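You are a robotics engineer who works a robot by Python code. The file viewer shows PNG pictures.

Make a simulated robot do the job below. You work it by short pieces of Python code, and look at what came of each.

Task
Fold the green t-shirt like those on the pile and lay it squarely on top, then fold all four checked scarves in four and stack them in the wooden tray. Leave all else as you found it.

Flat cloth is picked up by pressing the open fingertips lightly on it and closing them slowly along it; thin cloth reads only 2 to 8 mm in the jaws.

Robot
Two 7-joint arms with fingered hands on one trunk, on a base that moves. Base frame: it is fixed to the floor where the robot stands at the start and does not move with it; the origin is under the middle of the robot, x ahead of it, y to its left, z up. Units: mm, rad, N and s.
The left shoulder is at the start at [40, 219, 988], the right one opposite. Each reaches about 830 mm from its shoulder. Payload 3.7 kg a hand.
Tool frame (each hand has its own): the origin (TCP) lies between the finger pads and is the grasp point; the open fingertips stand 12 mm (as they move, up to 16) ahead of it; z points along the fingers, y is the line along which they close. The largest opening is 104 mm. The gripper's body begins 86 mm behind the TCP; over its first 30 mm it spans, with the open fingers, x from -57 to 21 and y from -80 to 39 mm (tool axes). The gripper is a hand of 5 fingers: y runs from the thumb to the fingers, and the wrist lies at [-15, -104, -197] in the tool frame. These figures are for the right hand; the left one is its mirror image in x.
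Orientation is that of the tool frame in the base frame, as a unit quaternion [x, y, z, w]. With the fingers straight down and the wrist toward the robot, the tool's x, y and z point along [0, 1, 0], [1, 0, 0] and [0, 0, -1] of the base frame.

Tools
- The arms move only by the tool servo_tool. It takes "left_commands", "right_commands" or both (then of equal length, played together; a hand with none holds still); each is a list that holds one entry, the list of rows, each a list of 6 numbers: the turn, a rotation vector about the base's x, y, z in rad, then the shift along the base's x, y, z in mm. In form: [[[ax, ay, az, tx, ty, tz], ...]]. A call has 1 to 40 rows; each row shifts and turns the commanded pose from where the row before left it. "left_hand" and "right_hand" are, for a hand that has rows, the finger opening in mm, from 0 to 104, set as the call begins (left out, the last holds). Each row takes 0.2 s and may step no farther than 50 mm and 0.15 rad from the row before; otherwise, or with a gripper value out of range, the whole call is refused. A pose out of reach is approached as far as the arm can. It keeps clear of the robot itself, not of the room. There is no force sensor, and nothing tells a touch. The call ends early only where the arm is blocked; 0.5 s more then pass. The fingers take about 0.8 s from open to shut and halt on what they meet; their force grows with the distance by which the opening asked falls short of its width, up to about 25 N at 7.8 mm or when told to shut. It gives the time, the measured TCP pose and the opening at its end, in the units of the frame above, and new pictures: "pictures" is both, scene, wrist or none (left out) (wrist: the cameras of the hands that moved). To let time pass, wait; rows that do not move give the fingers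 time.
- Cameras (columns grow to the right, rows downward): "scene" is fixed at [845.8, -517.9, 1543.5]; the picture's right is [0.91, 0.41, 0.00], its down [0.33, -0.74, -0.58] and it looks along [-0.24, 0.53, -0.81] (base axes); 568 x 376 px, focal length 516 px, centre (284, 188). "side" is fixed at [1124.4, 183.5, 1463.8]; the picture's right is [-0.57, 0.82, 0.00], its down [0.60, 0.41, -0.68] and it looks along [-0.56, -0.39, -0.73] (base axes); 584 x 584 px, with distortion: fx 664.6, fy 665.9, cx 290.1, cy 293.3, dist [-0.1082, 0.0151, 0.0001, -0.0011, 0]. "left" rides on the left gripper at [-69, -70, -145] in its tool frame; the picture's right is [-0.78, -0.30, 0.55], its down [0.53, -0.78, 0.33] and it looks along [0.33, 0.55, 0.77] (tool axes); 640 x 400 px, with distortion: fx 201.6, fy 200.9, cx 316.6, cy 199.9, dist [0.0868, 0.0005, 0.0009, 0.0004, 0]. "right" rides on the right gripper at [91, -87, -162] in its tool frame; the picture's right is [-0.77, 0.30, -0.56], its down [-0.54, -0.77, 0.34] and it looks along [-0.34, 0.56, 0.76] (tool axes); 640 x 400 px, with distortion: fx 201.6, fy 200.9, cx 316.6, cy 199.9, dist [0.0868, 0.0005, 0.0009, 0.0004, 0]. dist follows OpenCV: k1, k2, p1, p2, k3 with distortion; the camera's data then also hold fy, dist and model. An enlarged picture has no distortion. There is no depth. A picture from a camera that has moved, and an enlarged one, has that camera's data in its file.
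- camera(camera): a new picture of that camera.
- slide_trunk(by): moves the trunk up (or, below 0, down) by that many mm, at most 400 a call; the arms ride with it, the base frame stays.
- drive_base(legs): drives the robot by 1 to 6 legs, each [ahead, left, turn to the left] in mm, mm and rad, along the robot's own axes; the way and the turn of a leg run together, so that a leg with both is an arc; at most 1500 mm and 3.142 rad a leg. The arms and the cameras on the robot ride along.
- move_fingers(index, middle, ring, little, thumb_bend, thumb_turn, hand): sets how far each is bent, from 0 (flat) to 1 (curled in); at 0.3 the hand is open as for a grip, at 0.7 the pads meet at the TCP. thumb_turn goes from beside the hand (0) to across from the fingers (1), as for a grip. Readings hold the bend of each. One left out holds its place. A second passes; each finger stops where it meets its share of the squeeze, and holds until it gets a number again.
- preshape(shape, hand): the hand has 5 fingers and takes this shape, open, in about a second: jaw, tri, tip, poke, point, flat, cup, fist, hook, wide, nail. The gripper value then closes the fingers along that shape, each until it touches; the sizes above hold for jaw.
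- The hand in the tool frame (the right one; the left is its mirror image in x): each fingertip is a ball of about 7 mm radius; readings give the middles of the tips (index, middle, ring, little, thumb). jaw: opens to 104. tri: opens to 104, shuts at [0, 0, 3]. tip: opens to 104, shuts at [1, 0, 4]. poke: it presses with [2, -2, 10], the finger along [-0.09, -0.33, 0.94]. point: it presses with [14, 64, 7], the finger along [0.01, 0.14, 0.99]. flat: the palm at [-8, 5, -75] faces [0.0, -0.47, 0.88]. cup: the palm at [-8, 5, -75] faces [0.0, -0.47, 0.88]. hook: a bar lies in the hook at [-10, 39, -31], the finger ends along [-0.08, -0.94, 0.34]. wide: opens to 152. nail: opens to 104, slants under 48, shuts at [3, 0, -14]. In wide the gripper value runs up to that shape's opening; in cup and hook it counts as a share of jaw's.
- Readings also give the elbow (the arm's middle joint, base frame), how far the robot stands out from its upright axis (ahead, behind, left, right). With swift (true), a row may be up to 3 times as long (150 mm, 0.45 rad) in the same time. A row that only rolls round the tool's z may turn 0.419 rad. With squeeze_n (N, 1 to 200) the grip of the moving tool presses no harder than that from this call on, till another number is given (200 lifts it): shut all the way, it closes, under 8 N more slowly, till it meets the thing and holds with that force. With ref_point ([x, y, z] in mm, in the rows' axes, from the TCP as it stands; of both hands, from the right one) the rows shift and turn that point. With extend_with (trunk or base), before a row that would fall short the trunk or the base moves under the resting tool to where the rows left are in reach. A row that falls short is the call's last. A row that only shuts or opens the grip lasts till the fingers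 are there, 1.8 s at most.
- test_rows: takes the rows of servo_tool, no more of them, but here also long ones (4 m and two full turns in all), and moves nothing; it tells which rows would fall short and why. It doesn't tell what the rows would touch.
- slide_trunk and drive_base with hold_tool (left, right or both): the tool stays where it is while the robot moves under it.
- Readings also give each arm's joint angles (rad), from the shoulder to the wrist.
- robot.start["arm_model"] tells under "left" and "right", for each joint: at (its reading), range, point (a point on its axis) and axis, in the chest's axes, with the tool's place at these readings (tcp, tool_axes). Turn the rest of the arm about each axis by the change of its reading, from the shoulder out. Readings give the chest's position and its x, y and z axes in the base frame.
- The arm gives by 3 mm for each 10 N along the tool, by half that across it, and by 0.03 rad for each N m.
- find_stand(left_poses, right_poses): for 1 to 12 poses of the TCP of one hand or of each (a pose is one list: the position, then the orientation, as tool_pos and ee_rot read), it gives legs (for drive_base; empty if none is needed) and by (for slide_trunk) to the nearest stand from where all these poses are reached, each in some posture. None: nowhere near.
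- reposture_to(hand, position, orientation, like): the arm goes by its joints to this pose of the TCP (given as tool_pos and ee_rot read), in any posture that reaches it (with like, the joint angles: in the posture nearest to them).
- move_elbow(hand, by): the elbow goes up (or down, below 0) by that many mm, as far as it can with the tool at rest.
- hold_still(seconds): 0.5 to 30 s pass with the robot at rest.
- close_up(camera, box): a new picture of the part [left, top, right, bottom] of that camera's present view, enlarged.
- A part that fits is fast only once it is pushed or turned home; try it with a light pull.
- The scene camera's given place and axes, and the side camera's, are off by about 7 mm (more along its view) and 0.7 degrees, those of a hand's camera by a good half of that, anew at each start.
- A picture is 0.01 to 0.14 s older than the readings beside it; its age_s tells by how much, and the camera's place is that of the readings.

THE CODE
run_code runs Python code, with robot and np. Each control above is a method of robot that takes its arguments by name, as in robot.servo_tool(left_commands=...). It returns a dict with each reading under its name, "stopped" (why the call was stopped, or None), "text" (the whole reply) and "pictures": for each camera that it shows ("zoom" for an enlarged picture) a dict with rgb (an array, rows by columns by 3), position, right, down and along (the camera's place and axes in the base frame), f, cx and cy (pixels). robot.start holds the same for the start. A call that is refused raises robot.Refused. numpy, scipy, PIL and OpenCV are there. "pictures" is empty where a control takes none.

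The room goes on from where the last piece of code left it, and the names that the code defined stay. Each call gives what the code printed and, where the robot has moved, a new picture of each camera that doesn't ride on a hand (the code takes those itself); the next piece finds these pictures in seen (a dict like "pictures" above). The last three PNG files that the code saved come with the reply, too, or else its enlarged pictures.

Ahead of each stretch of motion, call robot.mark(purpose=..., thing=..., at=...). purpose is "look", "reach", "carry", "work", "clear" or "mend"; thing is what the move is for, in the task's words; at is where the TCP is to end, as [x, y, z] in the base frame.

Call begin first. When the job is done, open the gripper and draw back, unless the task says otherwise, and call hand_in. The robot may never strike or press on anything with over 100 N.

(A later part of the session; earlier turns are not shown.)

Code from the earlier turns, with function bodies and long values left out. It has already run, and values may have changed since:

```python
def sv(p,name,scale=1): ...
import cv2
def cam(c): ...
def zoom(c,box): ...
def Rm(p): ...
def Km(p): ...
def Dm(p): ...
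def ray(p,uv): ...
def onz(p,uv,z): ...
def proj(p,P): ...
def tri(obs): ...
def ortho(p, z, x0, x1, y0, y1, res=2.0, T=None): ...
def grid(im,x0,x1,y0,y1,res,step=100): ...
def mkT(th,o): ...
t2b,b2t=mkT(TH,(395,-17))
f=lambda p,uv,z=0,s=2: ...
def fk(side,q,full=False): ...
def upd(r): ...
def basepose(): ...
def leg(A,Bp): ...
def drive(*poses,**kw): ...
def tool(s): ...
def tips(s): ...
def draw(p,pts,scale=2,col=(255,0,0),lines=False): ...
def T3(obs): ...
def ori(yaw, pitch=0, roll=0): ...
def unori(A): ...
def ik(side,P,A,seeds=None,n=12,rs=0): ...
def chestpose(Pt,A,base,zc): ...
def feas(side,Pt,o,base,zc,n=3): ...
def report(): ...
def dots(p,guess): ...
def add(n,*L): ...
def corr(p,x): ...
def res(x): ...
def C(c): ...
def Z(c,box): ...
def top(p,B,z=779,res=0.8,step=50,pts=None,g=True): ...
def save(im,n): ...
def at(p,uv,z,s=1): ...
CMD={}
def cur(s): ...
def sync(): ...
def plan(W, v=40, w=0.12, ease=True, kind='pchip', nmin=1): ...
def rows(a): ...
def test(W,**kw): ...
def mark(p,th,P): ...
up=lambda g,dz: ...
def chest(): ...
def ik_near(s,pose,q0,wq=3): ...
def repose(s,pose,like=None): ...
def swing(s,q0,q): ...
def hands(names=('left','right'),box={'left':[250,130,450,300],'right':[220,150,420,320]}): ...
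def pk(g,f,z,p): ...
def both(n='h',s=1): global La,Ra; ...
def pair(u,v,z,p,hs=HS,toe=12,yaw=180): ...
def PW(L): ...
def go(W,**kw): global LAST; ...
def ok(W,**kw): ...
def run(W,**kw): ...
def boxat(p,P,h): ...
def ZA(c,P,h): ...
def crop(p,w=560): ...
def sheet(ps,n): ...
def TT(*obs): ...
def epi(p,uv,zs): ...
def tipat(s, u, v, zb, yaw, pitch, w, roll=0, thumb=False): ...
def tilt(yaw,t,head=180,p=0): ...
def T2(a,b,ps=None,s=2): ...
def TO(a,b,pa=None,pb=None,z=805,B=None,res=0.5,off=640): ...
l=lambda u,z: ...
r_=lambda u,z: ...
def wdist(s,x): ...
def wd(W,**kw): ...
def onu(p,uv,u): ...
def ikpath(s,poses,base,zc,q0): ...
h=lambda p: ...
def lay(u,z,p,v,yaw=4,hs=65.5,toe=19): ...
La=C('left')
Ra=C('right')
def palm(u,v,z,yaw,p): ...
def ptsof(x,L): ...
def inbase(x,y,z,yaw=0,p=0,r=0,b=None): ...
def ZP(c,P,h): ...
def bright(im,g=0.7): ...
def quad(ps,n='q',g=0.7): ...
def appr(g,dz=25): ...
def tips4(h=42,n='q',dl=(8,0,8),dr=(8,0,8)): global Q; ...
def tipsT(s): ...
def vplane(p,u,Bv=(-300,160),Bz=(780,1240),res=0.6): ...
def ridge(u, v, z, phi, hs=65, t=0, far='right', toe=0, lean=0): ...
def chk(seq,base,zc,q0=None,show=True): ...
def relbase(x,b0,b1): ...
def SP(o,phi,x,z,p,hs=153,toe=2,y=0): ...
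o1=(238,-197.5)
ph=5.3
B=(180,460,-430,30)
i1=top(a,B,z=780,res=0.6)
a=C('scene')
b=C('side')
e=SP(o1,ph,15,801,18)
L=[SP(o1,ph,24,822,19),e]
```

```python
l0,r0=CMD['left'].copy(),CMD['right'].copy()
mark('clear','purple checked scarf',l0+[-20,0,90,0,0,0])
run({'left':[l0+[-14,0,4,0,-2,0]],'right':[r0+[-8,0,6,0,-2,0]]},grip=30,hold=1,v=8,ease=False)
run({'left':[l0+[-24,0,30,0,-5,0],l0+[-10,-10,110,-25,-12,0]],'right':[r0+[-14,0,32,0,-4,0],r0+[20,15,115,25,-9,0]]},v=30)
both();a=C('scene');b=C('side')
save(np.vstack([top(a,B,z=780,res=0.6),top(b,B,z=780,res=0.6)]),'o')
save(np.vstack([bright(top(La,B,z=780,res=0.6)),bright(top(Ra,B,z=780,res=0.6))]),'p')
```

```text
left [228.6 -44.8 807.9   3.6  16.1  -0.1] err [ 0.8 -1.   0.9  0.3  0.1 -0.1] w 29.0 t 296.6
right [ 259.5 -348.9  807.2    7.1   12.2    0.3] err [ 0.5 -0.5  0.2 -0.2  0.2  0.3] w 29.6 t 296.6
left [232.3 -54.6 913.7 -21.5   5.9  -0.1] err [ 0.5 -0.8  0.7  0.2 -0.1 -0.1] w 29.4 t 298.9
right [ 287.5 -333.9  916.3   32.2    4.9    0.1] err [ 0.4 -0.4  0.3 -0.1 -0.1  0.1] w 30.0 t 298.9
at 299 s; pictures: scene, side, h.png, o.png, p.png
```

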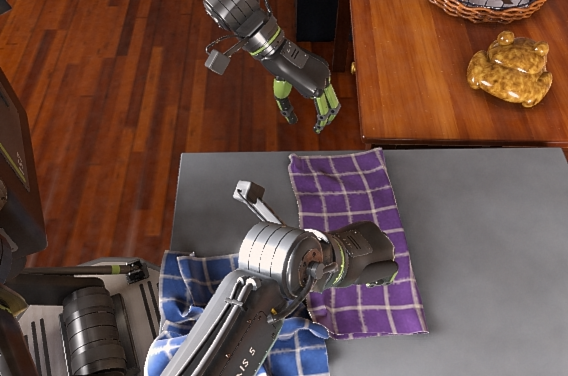

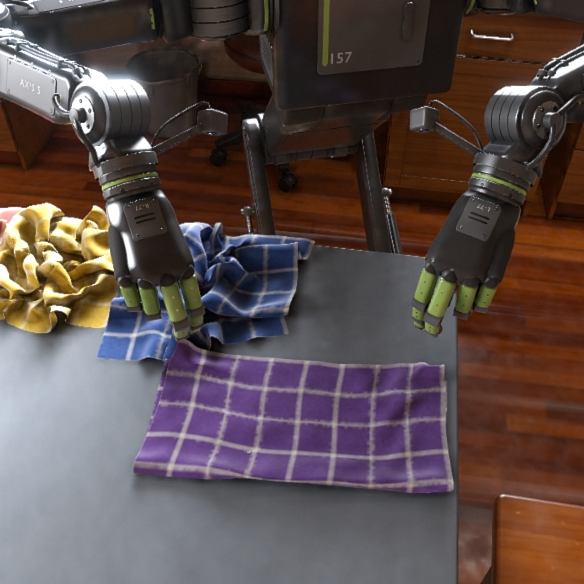

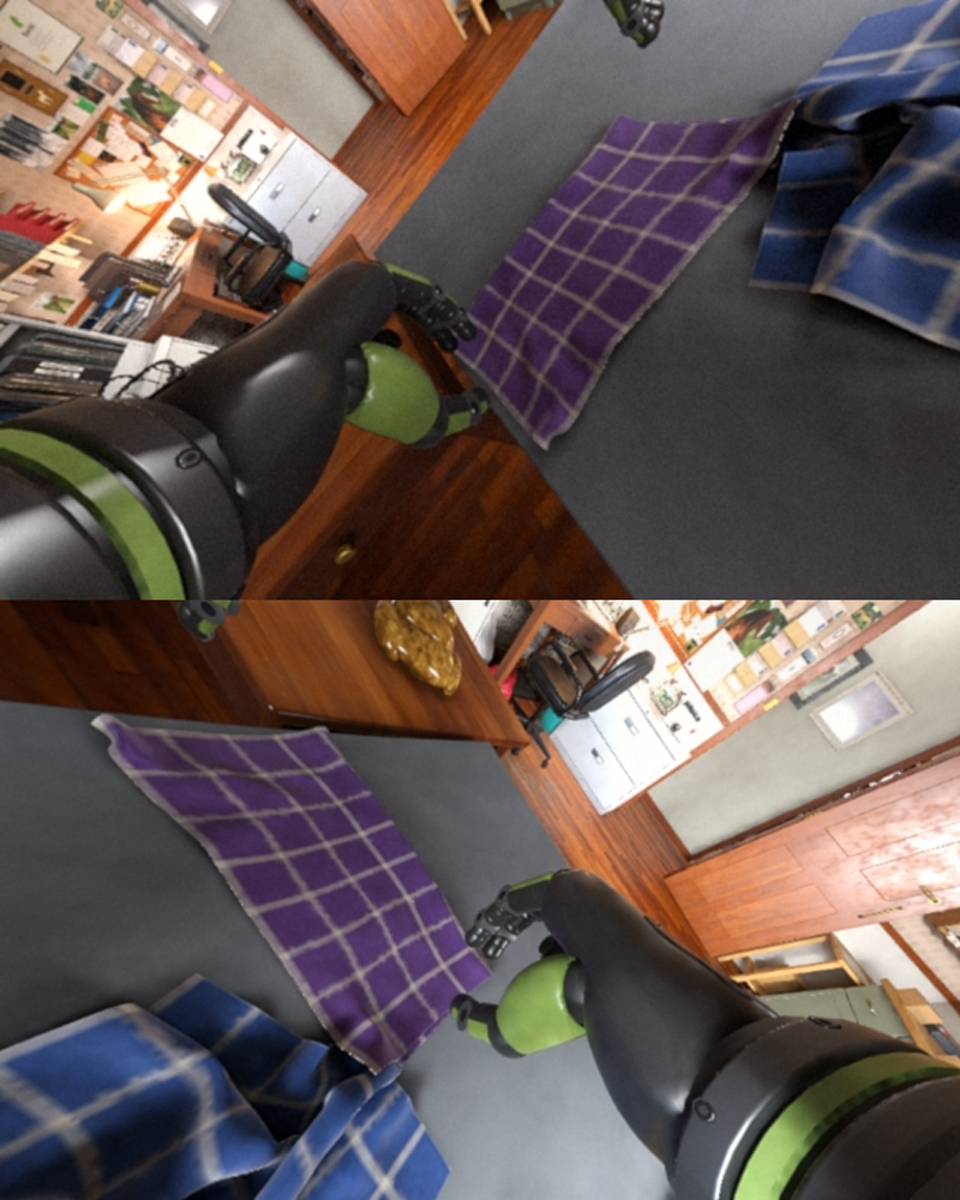

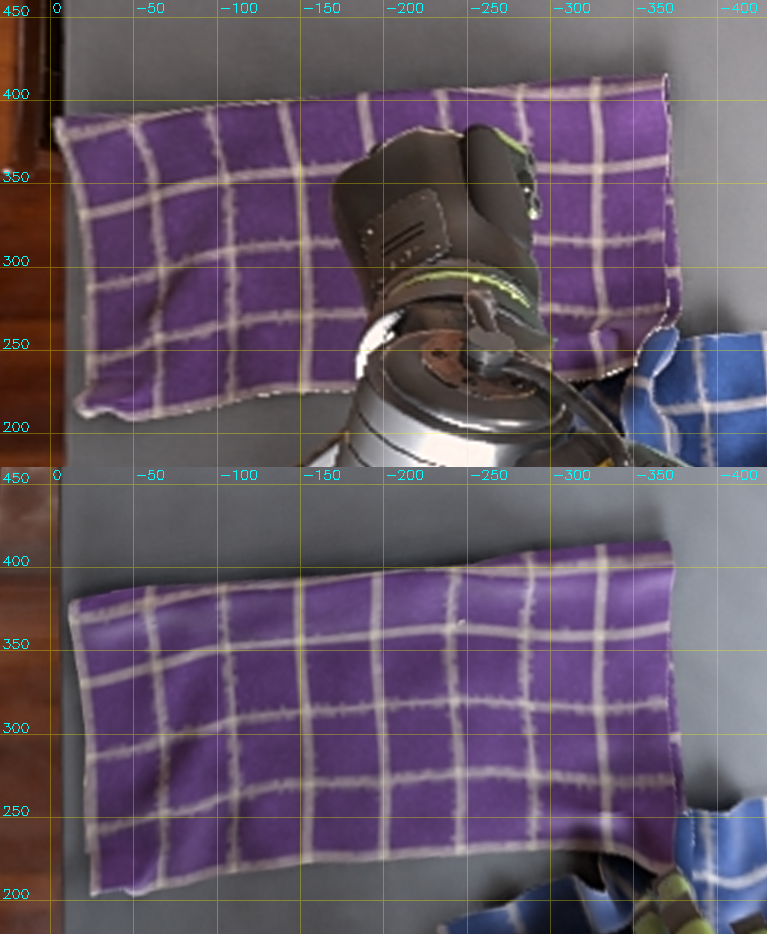

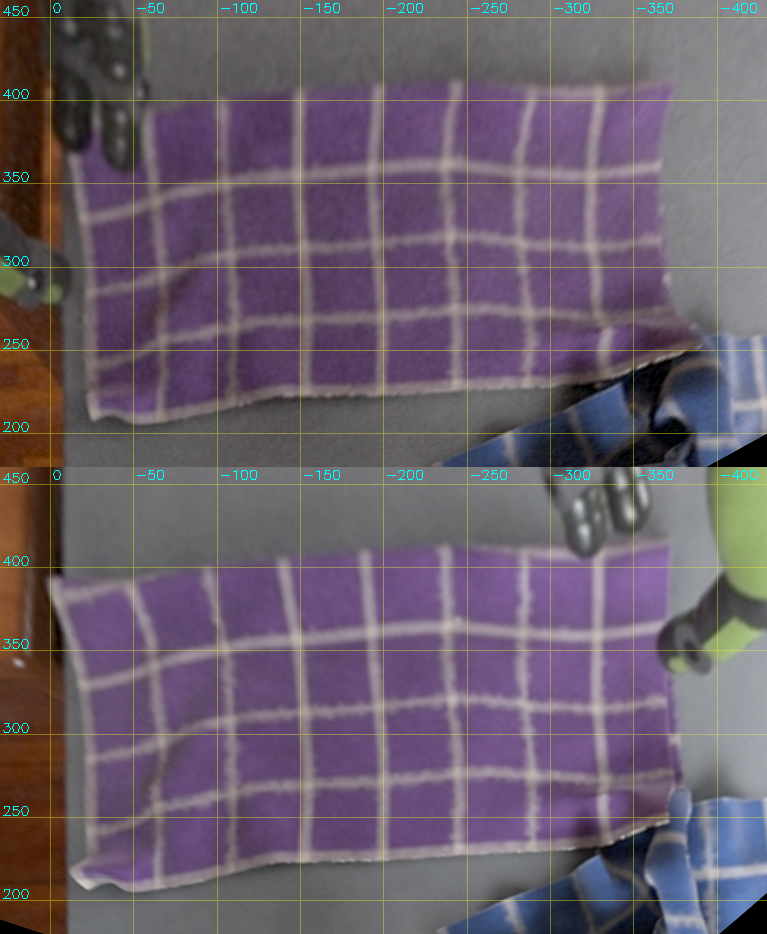

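```python
rg=ridge(316,-195,789,4,hs=66,lean=3)
print(rg)
mid=(rg[0]+[-4,45,85,22,0,-1],rg[1]+[-22,-55,90,-20,0,1])
W=PW([mid,(up(rg[0],22),up(rg[1],22)),rg]);wd(W)
if ok(W):
    mark('reach','purple checked scarf',rg[0])
    run(PW([mid,(up(rg[0],14),up(rg[1],14))]),grip=40,v=34,w=0.14)
    report();tips4(h=45,dl=(0,0,-15),dr=(0,0,-15));both()
```

```text
(array([ 250.2, -199.6,  792. ,  -86. ,    0. ,    3. ]), array([ 381.8, -190.4,  789. ,   94. ,    0. ,   -3. ]))
left wrist dist 435 578
right wrist dist 345 563
left [ 250.1 -199.4  806.   -86.     0.2    2.9] err [-0.   0.2  0.   0.   0.2 -0.1] w 38.0 t 301.5
right [ 382.2 -190.2  803.    93.9   -0.1   -2.7] err [ 0.3  0.2  0.  -0.1 -0.1  0.3] w 38.6 t 301.5
left [ 250.1 -199.4  806. ] [-86.    0.2   2.9] w 38.0 q [1.4, -0.16, -1.55, 0.84, 1.93, -1.07, -1.05] elbow [  -3.   61. 1031.]
right [ 382.2 -190.2  803. ] [93.9 -0.1 -2.7] w 38.6 q [1.42, 0.65, -1.57, 0.97, 2.08, -1.06, -1.15] elbow [ 156. -463. 1046.]
base [-273.8 -204.    21.5] chest z 1084.2 t 301.5
at 301 s; pictures: scene, side, q.png, h.png
```

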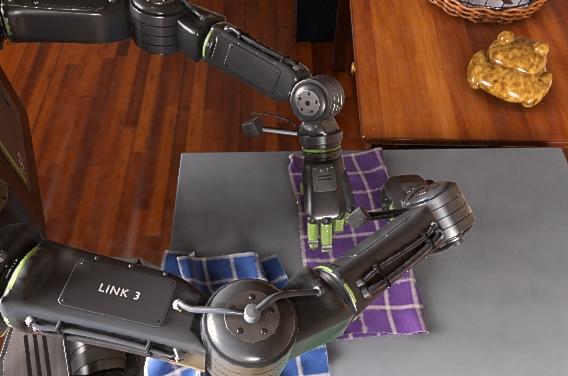

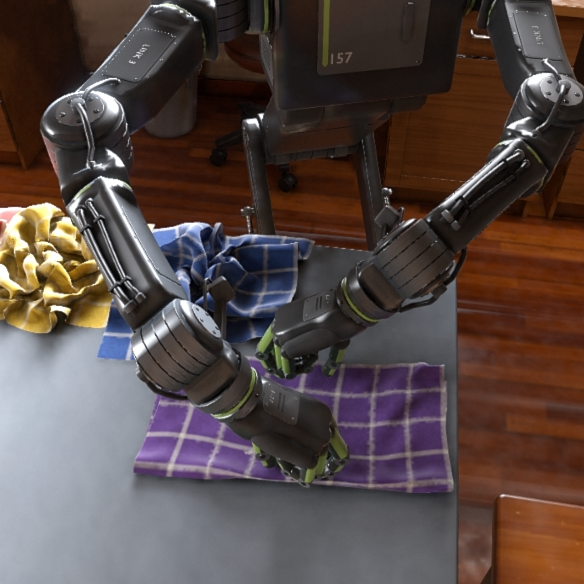

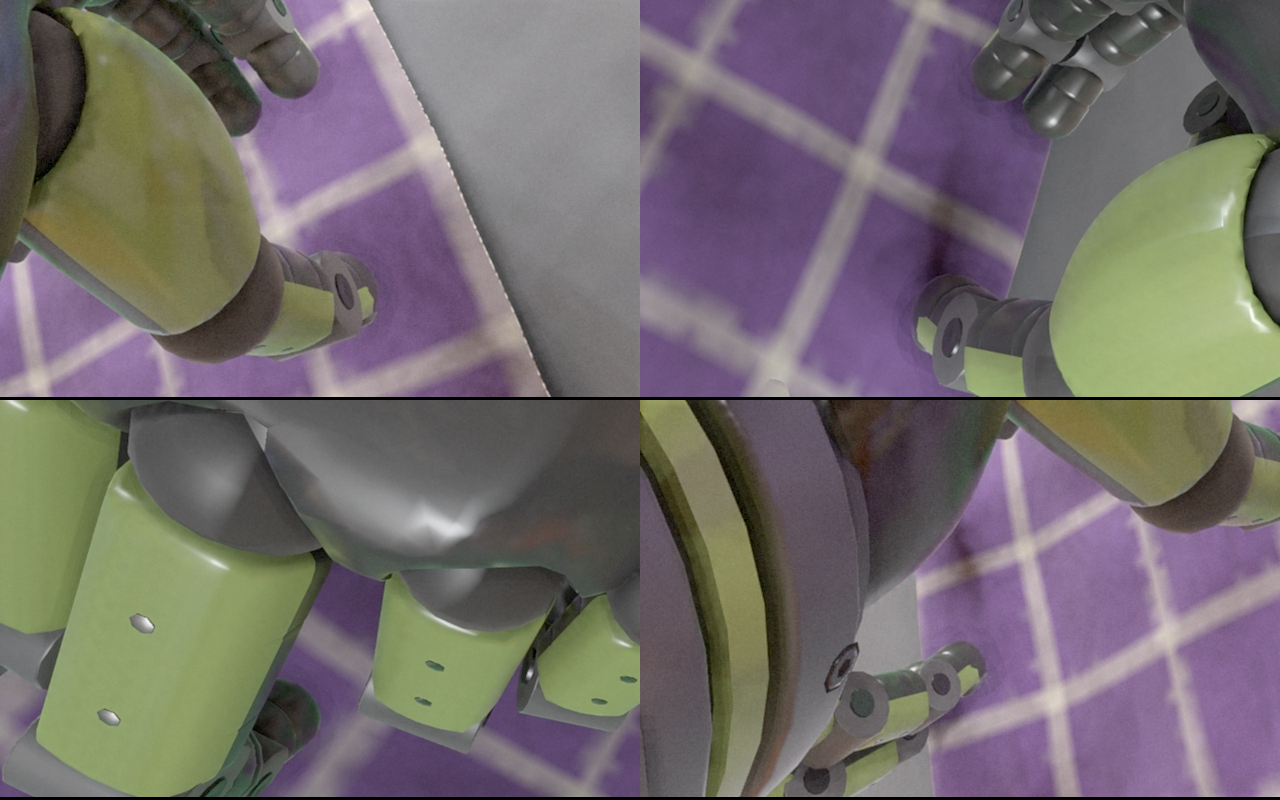

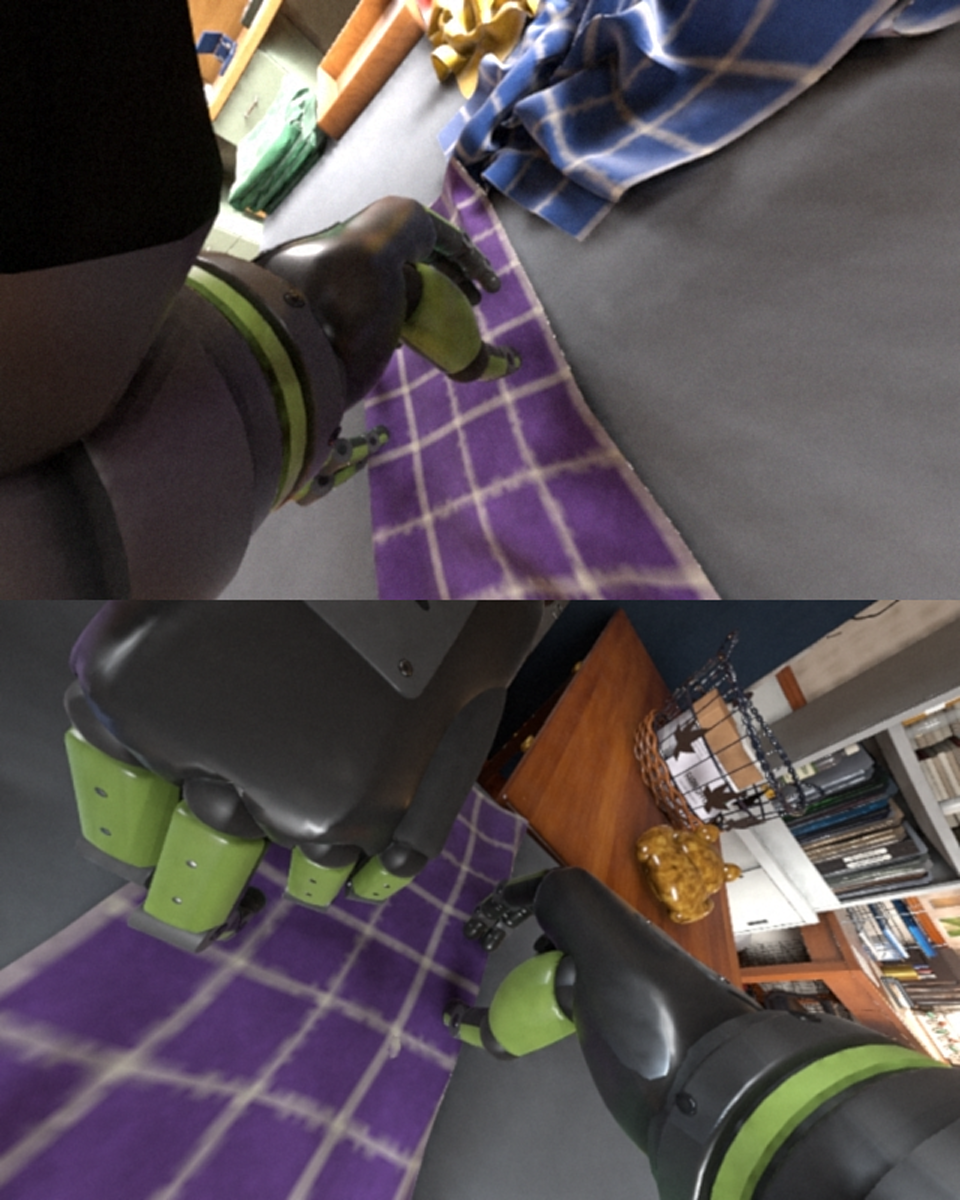

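```python
g=(rg[0]+[0,0,-1,0,0,0],rg[1]+[-2,0,-1,0,0,0])
run(PW([g]),v=10,ease=False)
def own2(h=45,d=(0,0,-8)): return [ZA('left',cur('left')[:3]+d,h),ZA('right',cur('right')[:3]+d,h)]
q1=own2()
run(PW([g]),grip=0,sq=7,hold=4)
quad(q1+own2(),'q',0.65);both()
```

```text
left [ 249.9 -200.6  793.6  -85.9    0.5    2.9] err [-0.3 -1.   2.6  0.1  0.5 -0.1] w 38.4 t 302.3
right [ 380.  -190.4  790.    93.8   -0.1   -2.8] err [ 0.2 -0.   2.  -0.2 -0.1  0.2] w 39.1 t 302.3
left [ 249.8 -201.   794.3  -85.9    0.5    2.9] err [-0.4 -1.4  3.3  0.1  0.5 -0.1] w 0.0 t 303.8
right [ 380.  -189.9  790.9   93.8    0.2   -2.8] err [ 0.2  0.5  2.9 -0.2  0.2  0.2] w 0.0 t 303.8
at 304 s; pictures: scene, side, q.png, h.png
```

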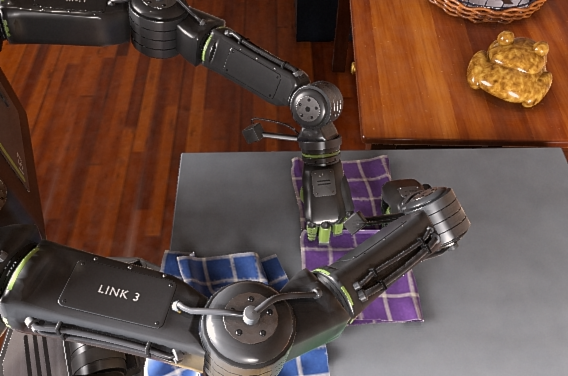

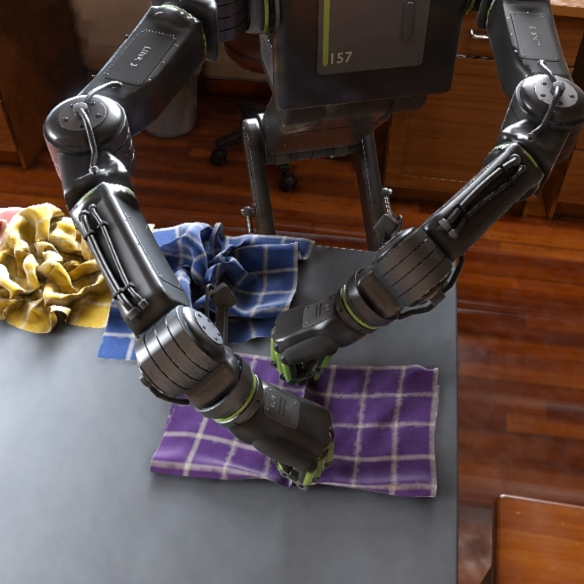

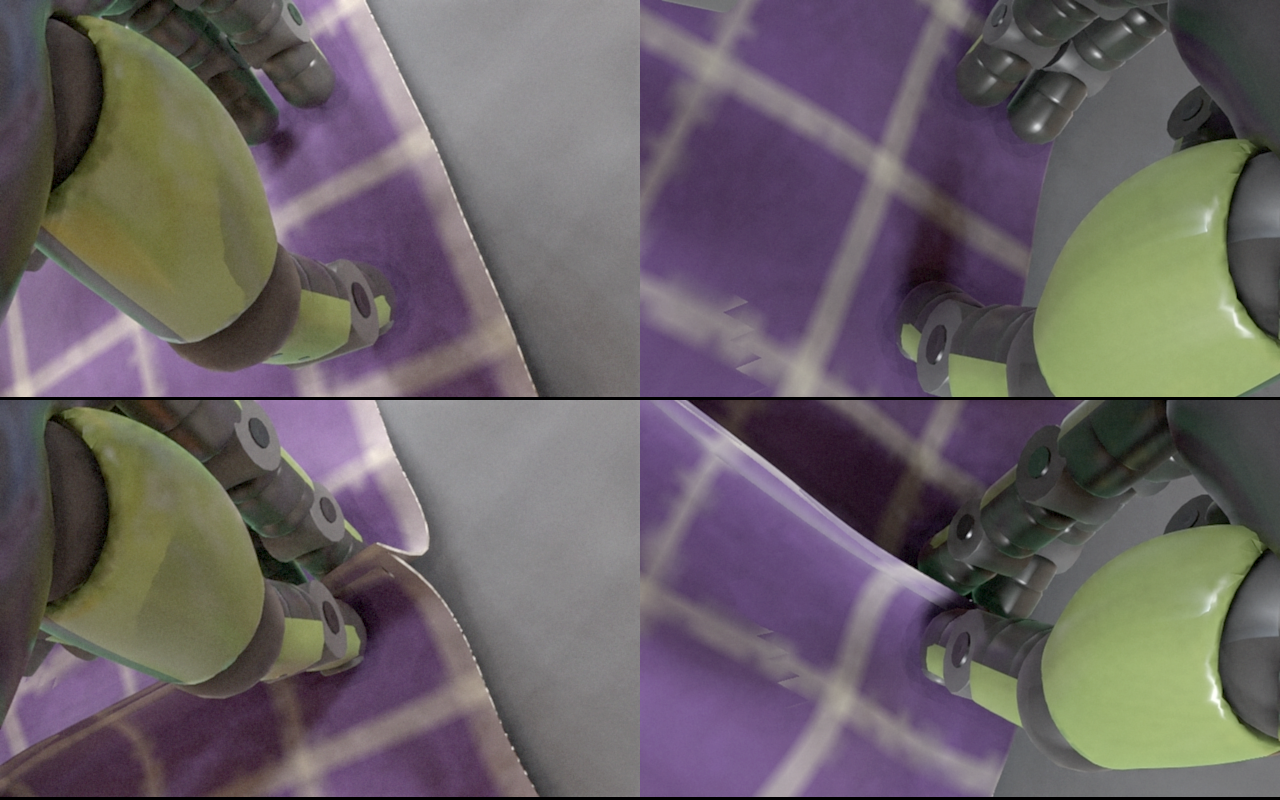

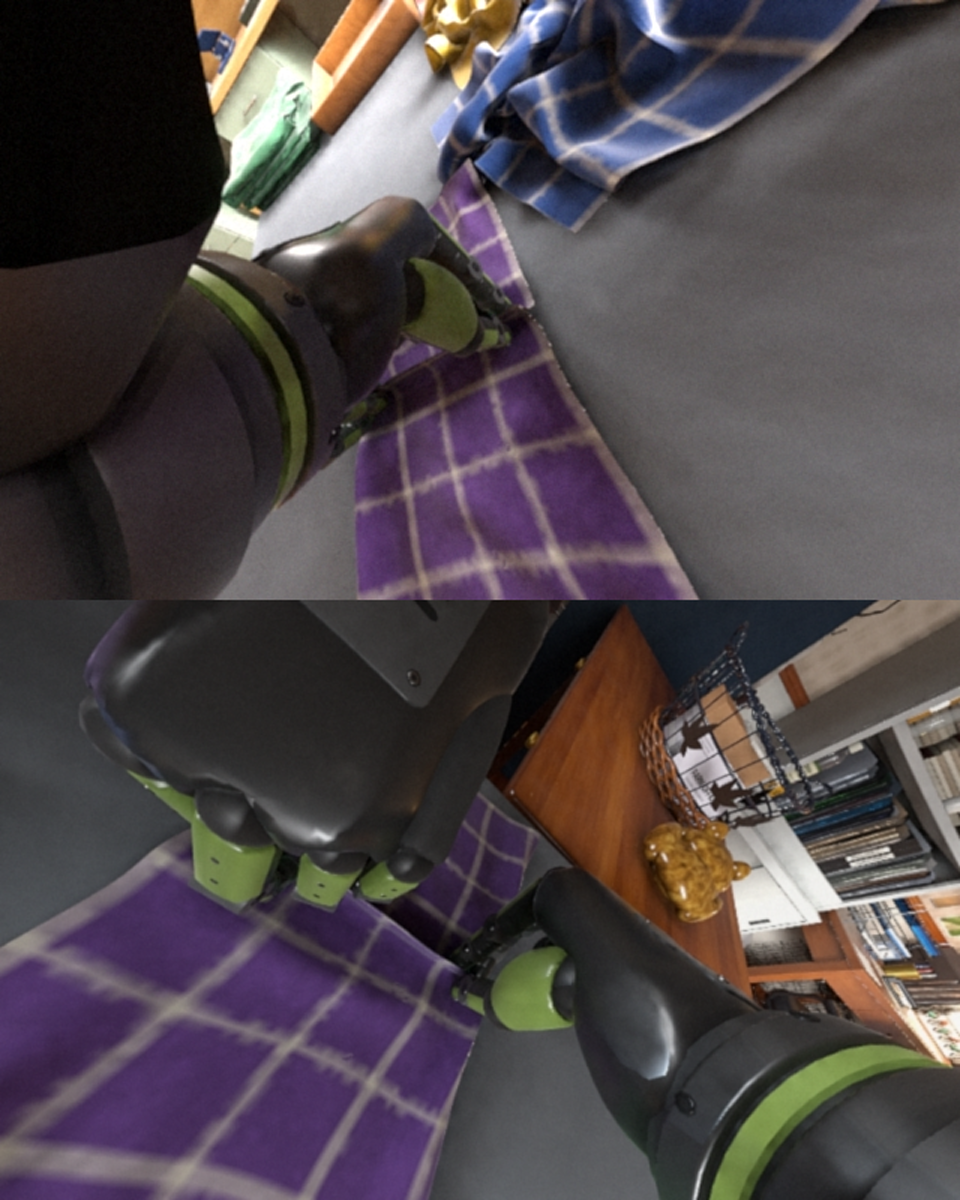

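```python
mark('work','purple checked scarf',up(g[0],220))
run(PW([(up(g[0],70),up(g[1],70))]),grip=0,sq=10,v=22)
q1=[ZA('scene',(316,-195,810),95),ZA('side',(316,-195,810),150)];sheet(q1,'a')
both()
```

```text
left [ 250.5 -199.3  861.3  -85.8    0.1    3.1] err [0.3 0.3 0.3 0.2 0.1 0.1] w 0.0 t 306.0
right [ 379.9 -191.1  858.1   93.8   -0.1   -2.8] err [ 0.  -0.7  0.1 -0.2 -0.1  0.2] w 0.0 t 306.0
a offsets [  0 568]
at 307 s; pictures: scene, side, a.png, h.png
```

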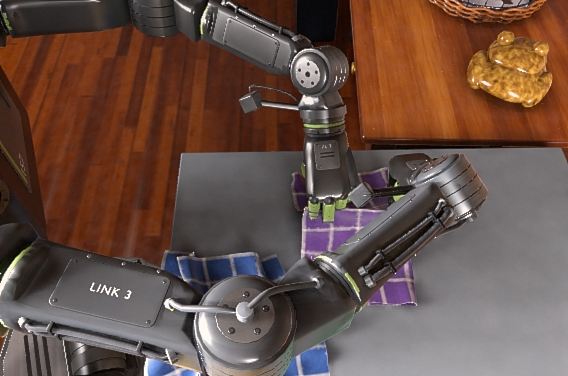

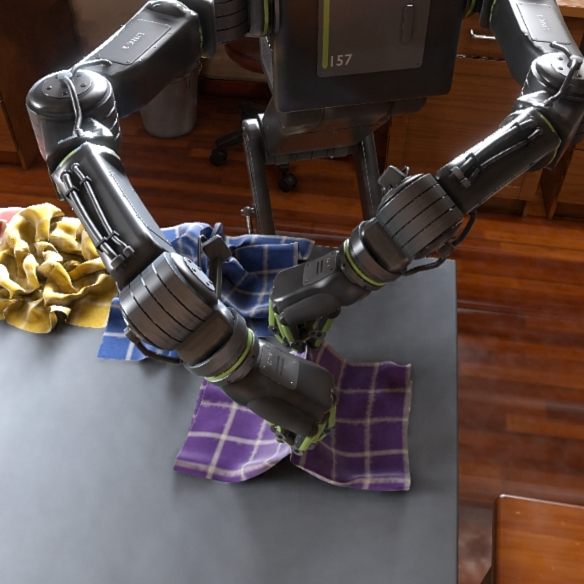

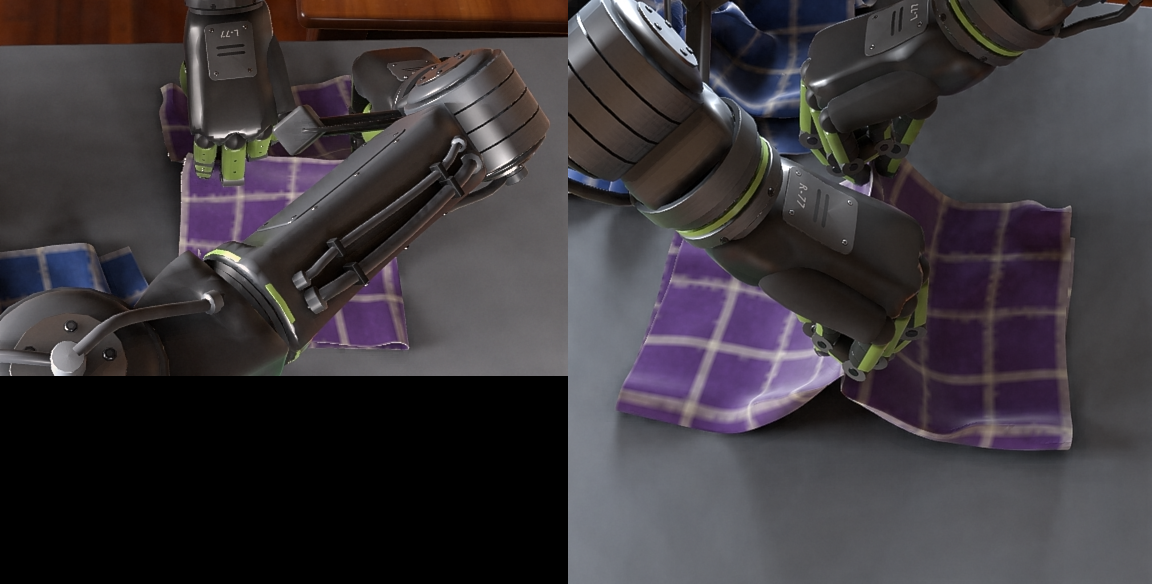

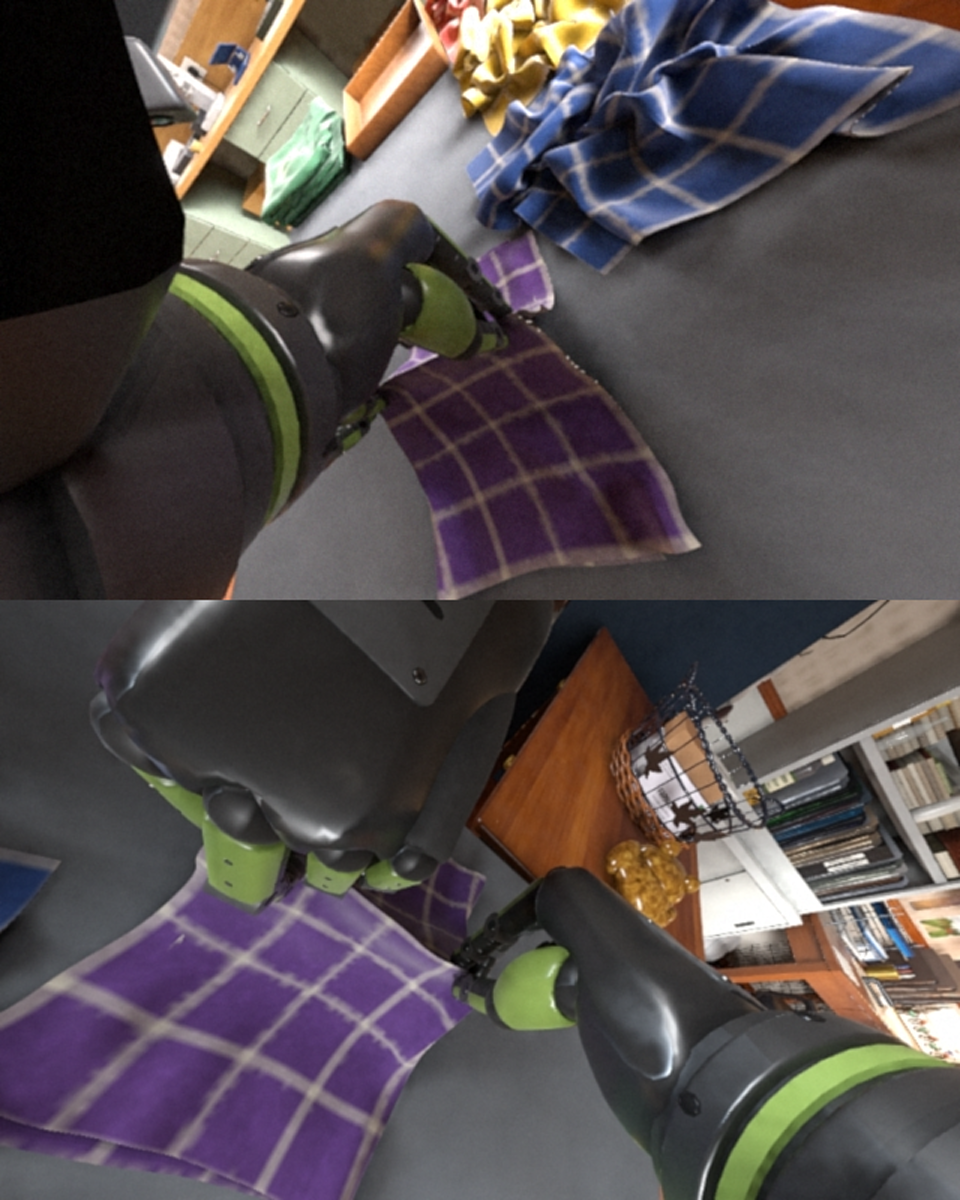

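```python
h1=ridge(318,-196,930,3,hs=65,lean=4);h2=ridge(330,-215,1005,0,hs=65,lean=8)
W=PW([h1,h2]);wd(W)
mark('work','purple checked scarf',h2[0])
run(W,v=28)
q1=[ZA('scene',(330,-215,920),110),ZA('side',(330,-215,920),170)];sheet(q1,'a')
both()
```

```text
left wrist dist 569 590
right wrist dist 550 551
left [ 265.7 -215.6 1007.7  269.9   -0.1    7.6] err [ 0.7 -0.6 -0.3 -0.1 -0.1 -0.4] w 0.0 t 308.4
right [ 395.4 -214.9 1004.6   89.8    0.    -7.8] err [ 0.4  0.1 -0.4 -0.2  0.   0.2] w 0.0 t 308.4
a offsets [  0 568]
at 310 s; pictures: scene, side, a.png, h.png
```

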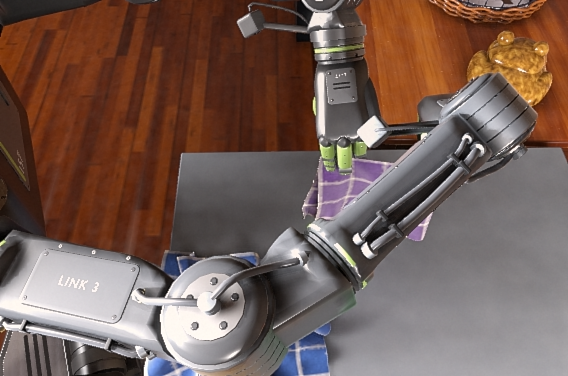

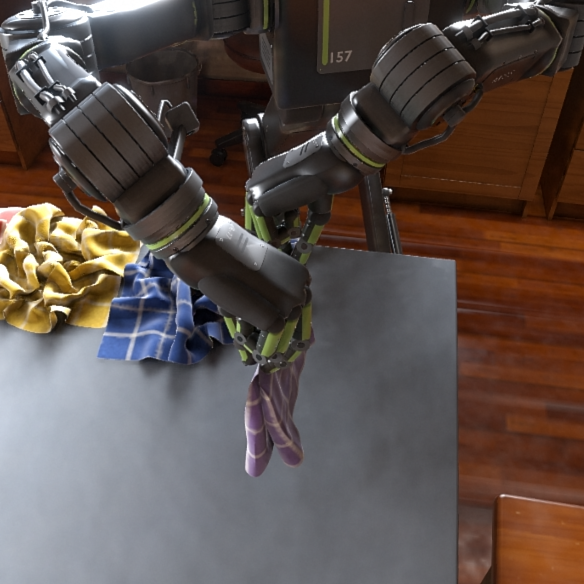

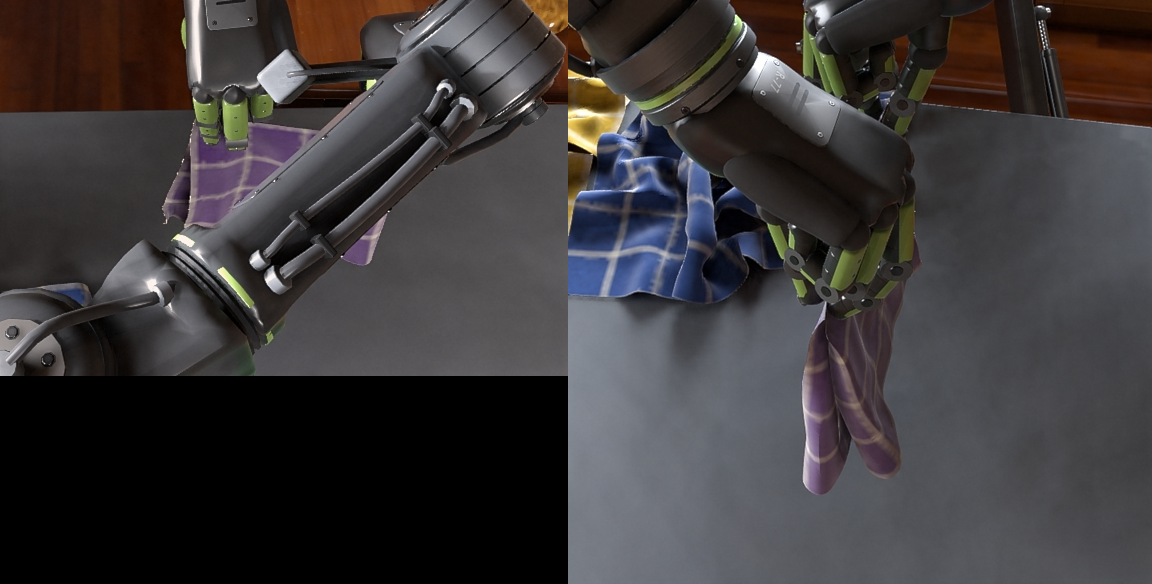

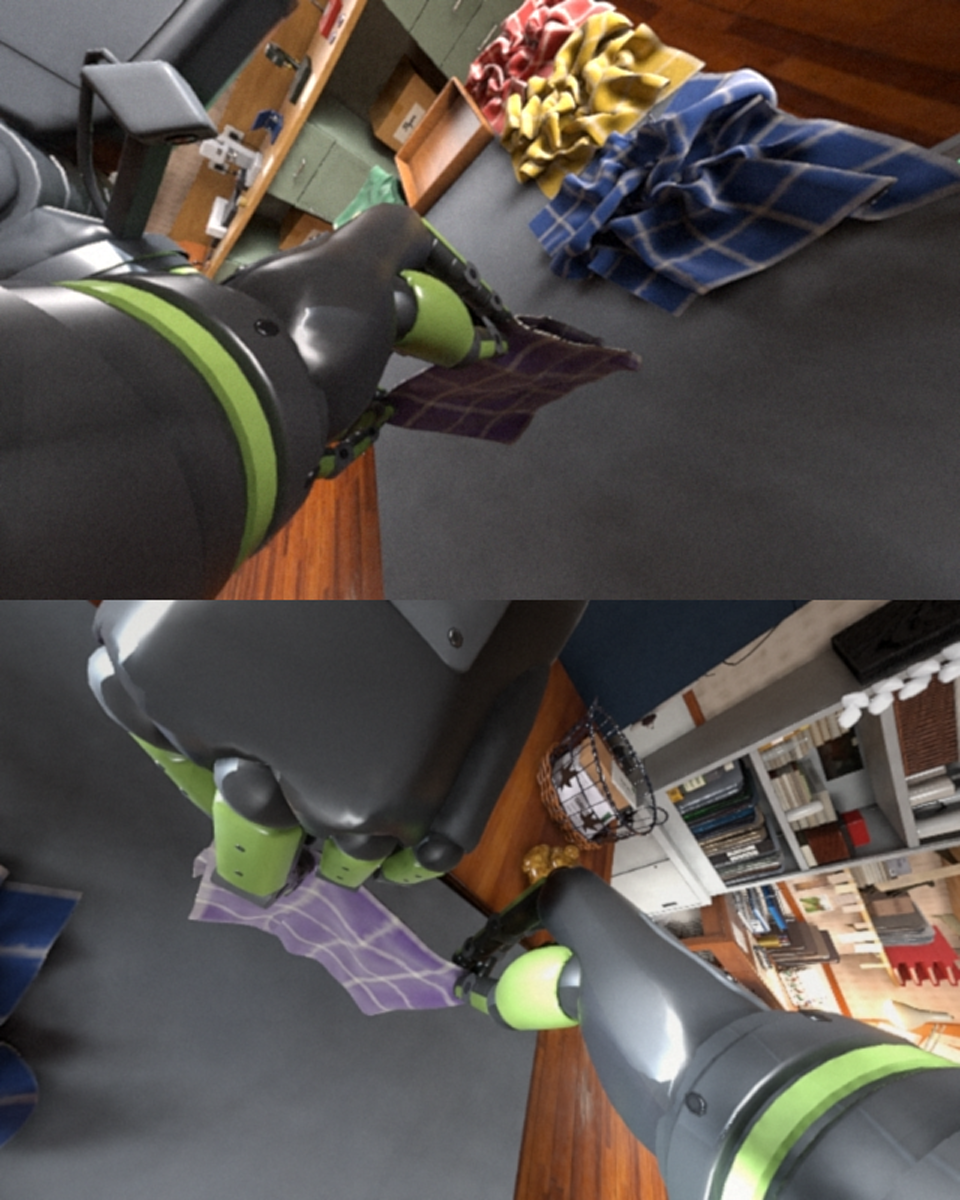

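```python
f=lambda x,y:np.array((x,y))/1.5
print('left half near',TT((La,f(640,360)),(q1[0],(163,210))),'far',TT((La,f(515,443)),(q1[1],(317,478))))
print('right half near',TT((Ra,f(190,318)),(q1[0],(187,225))),'far',TT((Ra,f(365,413)),(q1[1],(250,493)),(q1[0],(358,265))))
def pr3(p,P): return proj(p,t2b(np.array(P,float)))[0]
b0=basepose()
for bb in[(-262,-885,18)]:
    for lean in(10,12):
        seq=[ridge(346,-690,958,0,65,15,lean=lean),ridge(346,-770,935,0,65,20,lean=lean),ridge(346,-895,835,0,65,25,lean=lean)]
        chk([[relbase(cur(s)-[0,0,0,360*(cur(s)[3]>180),0,0],b0,bb) for s in('left','right')]]+seq,bb,1084)
        for x in seq:
            o=[]
            for i,s in enumerate(('left','right')):
                w=ptsof(x[i],[[15 if s=='left' else -15,-104,-197]])[0];sh=inbase(38.6,220 if s=='left' else -218,1084,b=bb)[:3];o.append(round(np.linalg.norm(w-sh)))
            print(o)
print([relbase(cur(s),b0,(-262,-885,18)) for s in('left','right')])
```

```text
left half near (array([ 225.7, -193.3,  853.9]), [2.7, 2.7]) far (array([ 398.3, -186.3,  816.1]), [2.1, 2.1])
right half near (array([ 249.4, -239.2,  897.6]), [3.4, 3.4]) far (array([ 414.1, -231.4,  812.7]), [3.1, 2.6, 0.7])
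left err [0, 0, 0, 11] q [ 1.5 -0.3 -1.6  0.8  1.6 -1.3 -0.9] elb [333. 101. -16.]
right err [0, 0, 0, 0] q [ 1.2  0.7 -1.3  0.9  2.4 -0.9 -1.5] elb [ 274. -415.  -80.]
[564, 601]
[565, 569]
[598, 562]
left err [0, 0, 0, 7] q [ 1.5 -0.3 -1.6  0.8  1.6 -1.2 -0.9] elb [333. 101. -16.]
right err [0, 0, 0, 0] q [ 1.2  0.8 -1.2  1.   2.4 -0.9 -1.5] elb [ 269. -421.  -82.]
[557, 594]
[558, 562]
[591, 555]
[array([ 275.8, -929.4, 1007.7,  266.4,   -0.1,    7.6]), array([ 405.4, -936.6, 1004.6,   86.3,    0. ,   -7.8])]
at 310 s; pictures: none, as the robot has not moved
```

```python
def wds(x,bb,zc=1084):
    o=[]
    for i,s in enumerate(('left','right')):
        w=ptsof(np.array(x[i],float),[[15 if s=='left' else -15,-104,-197]])[0];sh=inbase(38.6,220 if s=='left' else -218,zc,b=bb)[:3];o.append(round(np.linalg.norm(w-sh)))
    return o
def rt(u,v,z,tl,tr,lean=14,phi=0,hs=65):
    L_,R_=ridge(u,v,z,phi,hs,0,lean=lean);L_[4]=-tl;R_[4]=tr;return L_,R_
seq=[rt(354,-690,1005,12,15),rt(354,-685,958,12,15),rt(354,-770,925,12,20),rt(354,-878,824,12,22)]
for bb in[(-262,-860,18),(-262,-850,16),(-262,-880,20)]:
    print(bb,[wds(x,bb) for x in seq])
    chk([[relbase(cur(s)-[0,0,0,360*(cur(s)[3]>180),0,0],b0,bb) for s in('left','right')]]+seq,bb,1084)
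zl=ZA('left',(346,-815,810),60)
save(np.hstack([top(zl,(190,500,-960,-670),z=819,res=0.5),cv2.resize(zl['rgb'].astype(np.uint8),(992,620))]),'o')
```

```text
(-262, -860, 18) [[566, 590], [557, 588], [557, 557], [579, 557]]
left err [0, 0, 0, 0, 0] q [ 1.6 -0.3 -1.8  0.8  2.  -1.  -1.1] elb [340. 120.  -2.]
right err [0, 0, 0, 0, 0] q [ 1.2  0.8 -1.3  1.   2.3 -0.9 -1.5] elb [ 270. -420.  -80.]
(-262, -850, 16) [[558, 594], [549, 592], [550, 563], [575, 563]]
left err [0, 0, 0, 0, 0] q [ 1.6 -0.2 -1.8  0.8  2.  -1.  -1. ] elb [343. 129.   1.]
right err [0, 0, 0, 0, 0] q [ 1.2  0.7 -1.3  0.9  2.3 -0.9 -1.6] elb [ 280. -408.  -81.]
(-262, -880, 20) [[574, 590], [565, 588], [562, 555], [580, 551]]
left err [0, 0, 0, 0, 0] q [ 1.6 -0.3 -1.8  0.8  2.  -1.  -1.1] elb [340. 119.  -3.]
right err [0, 0, 0, 0, 0] q [ 1.2  0.8 -1.3  1.   2.3 -0.8 -1.5] elb [ 264. -427.  -79.]
at 310 s; pictures: o.png
```

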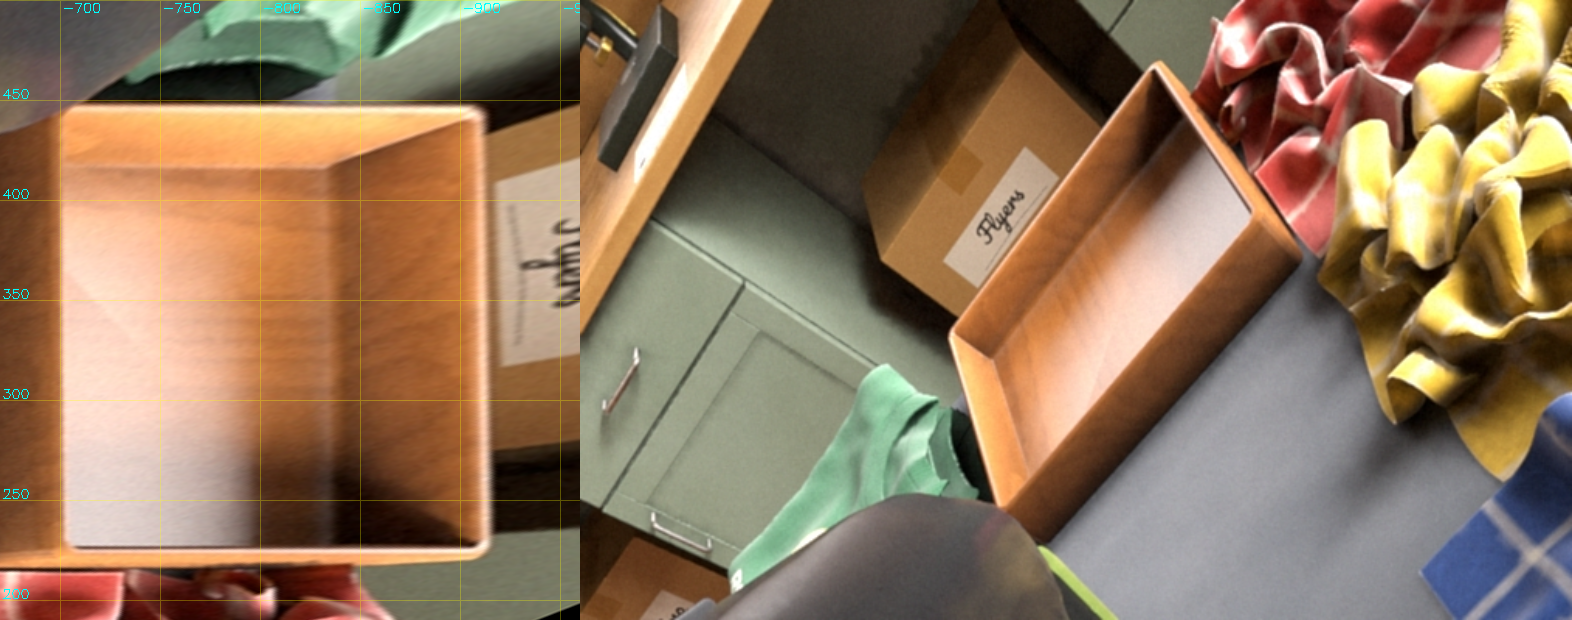

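```python
BT=(-262,-858,18);b0=basepose()
T0=rt(348,-678,1005,12,15)
cp=[relbase(x,BT,b0) for x in T0];print(cp)
W=PW([cp]);wd(W)
mark('carry','purple checked scarf',T0[0])
run(W,v=35)
r=drive(BT);sync();report();both()
B=(180,520,-970,-620)
save(np.hstack([top(La,B,z=819,res=0.5),top(Ra,B,z=819,res=0.5)]),'o')
```

```text
[array([ 259.1,    8.8, 1008. ,  -86.5,  -12. ,   14. ]), array([ 388.9,   16.7, 1005. ,   93.5,   15. ,  -14. ])]
left wrist dist 552 589
right wrist dist 550 582
left [ 259.3    9.8 1008.4  -86.6  -11.9   13.8] err [ 0.1  1.1  0.4 -0.1  0.1 -0.2] w 0.0 t 312.7
right [ 389.6   17.8 1004.9   93.7   15.   -13.9] err [ 0.7  1.1 -0.1  0.2 -0.   0.1] w 0.0 t 312.7
base [-259.  -862.4   17.7] t 317.1
left [ 283.3 -685.1 1008.9] [269.4 -11.9  13.8] w 0.0 q [1.8, 0.22, -1.51, 1.02, 2.0, -1.39, -1.17] elbow [ -11. -500. 1160.]
right [ 414.1 -685.2 1005. ] [ 89.6  15.  -13.8] w 0.0 q [1.67, 0.28, -1.46, 0.77, 2.06, -0.94, -0.95] elbow [  160. -1029.  1121.]
base [-259.  -862.4   17.7] chest z 1087.2 t 317.1
at 319 s; pictures: scene, side, h.png, o.png
```

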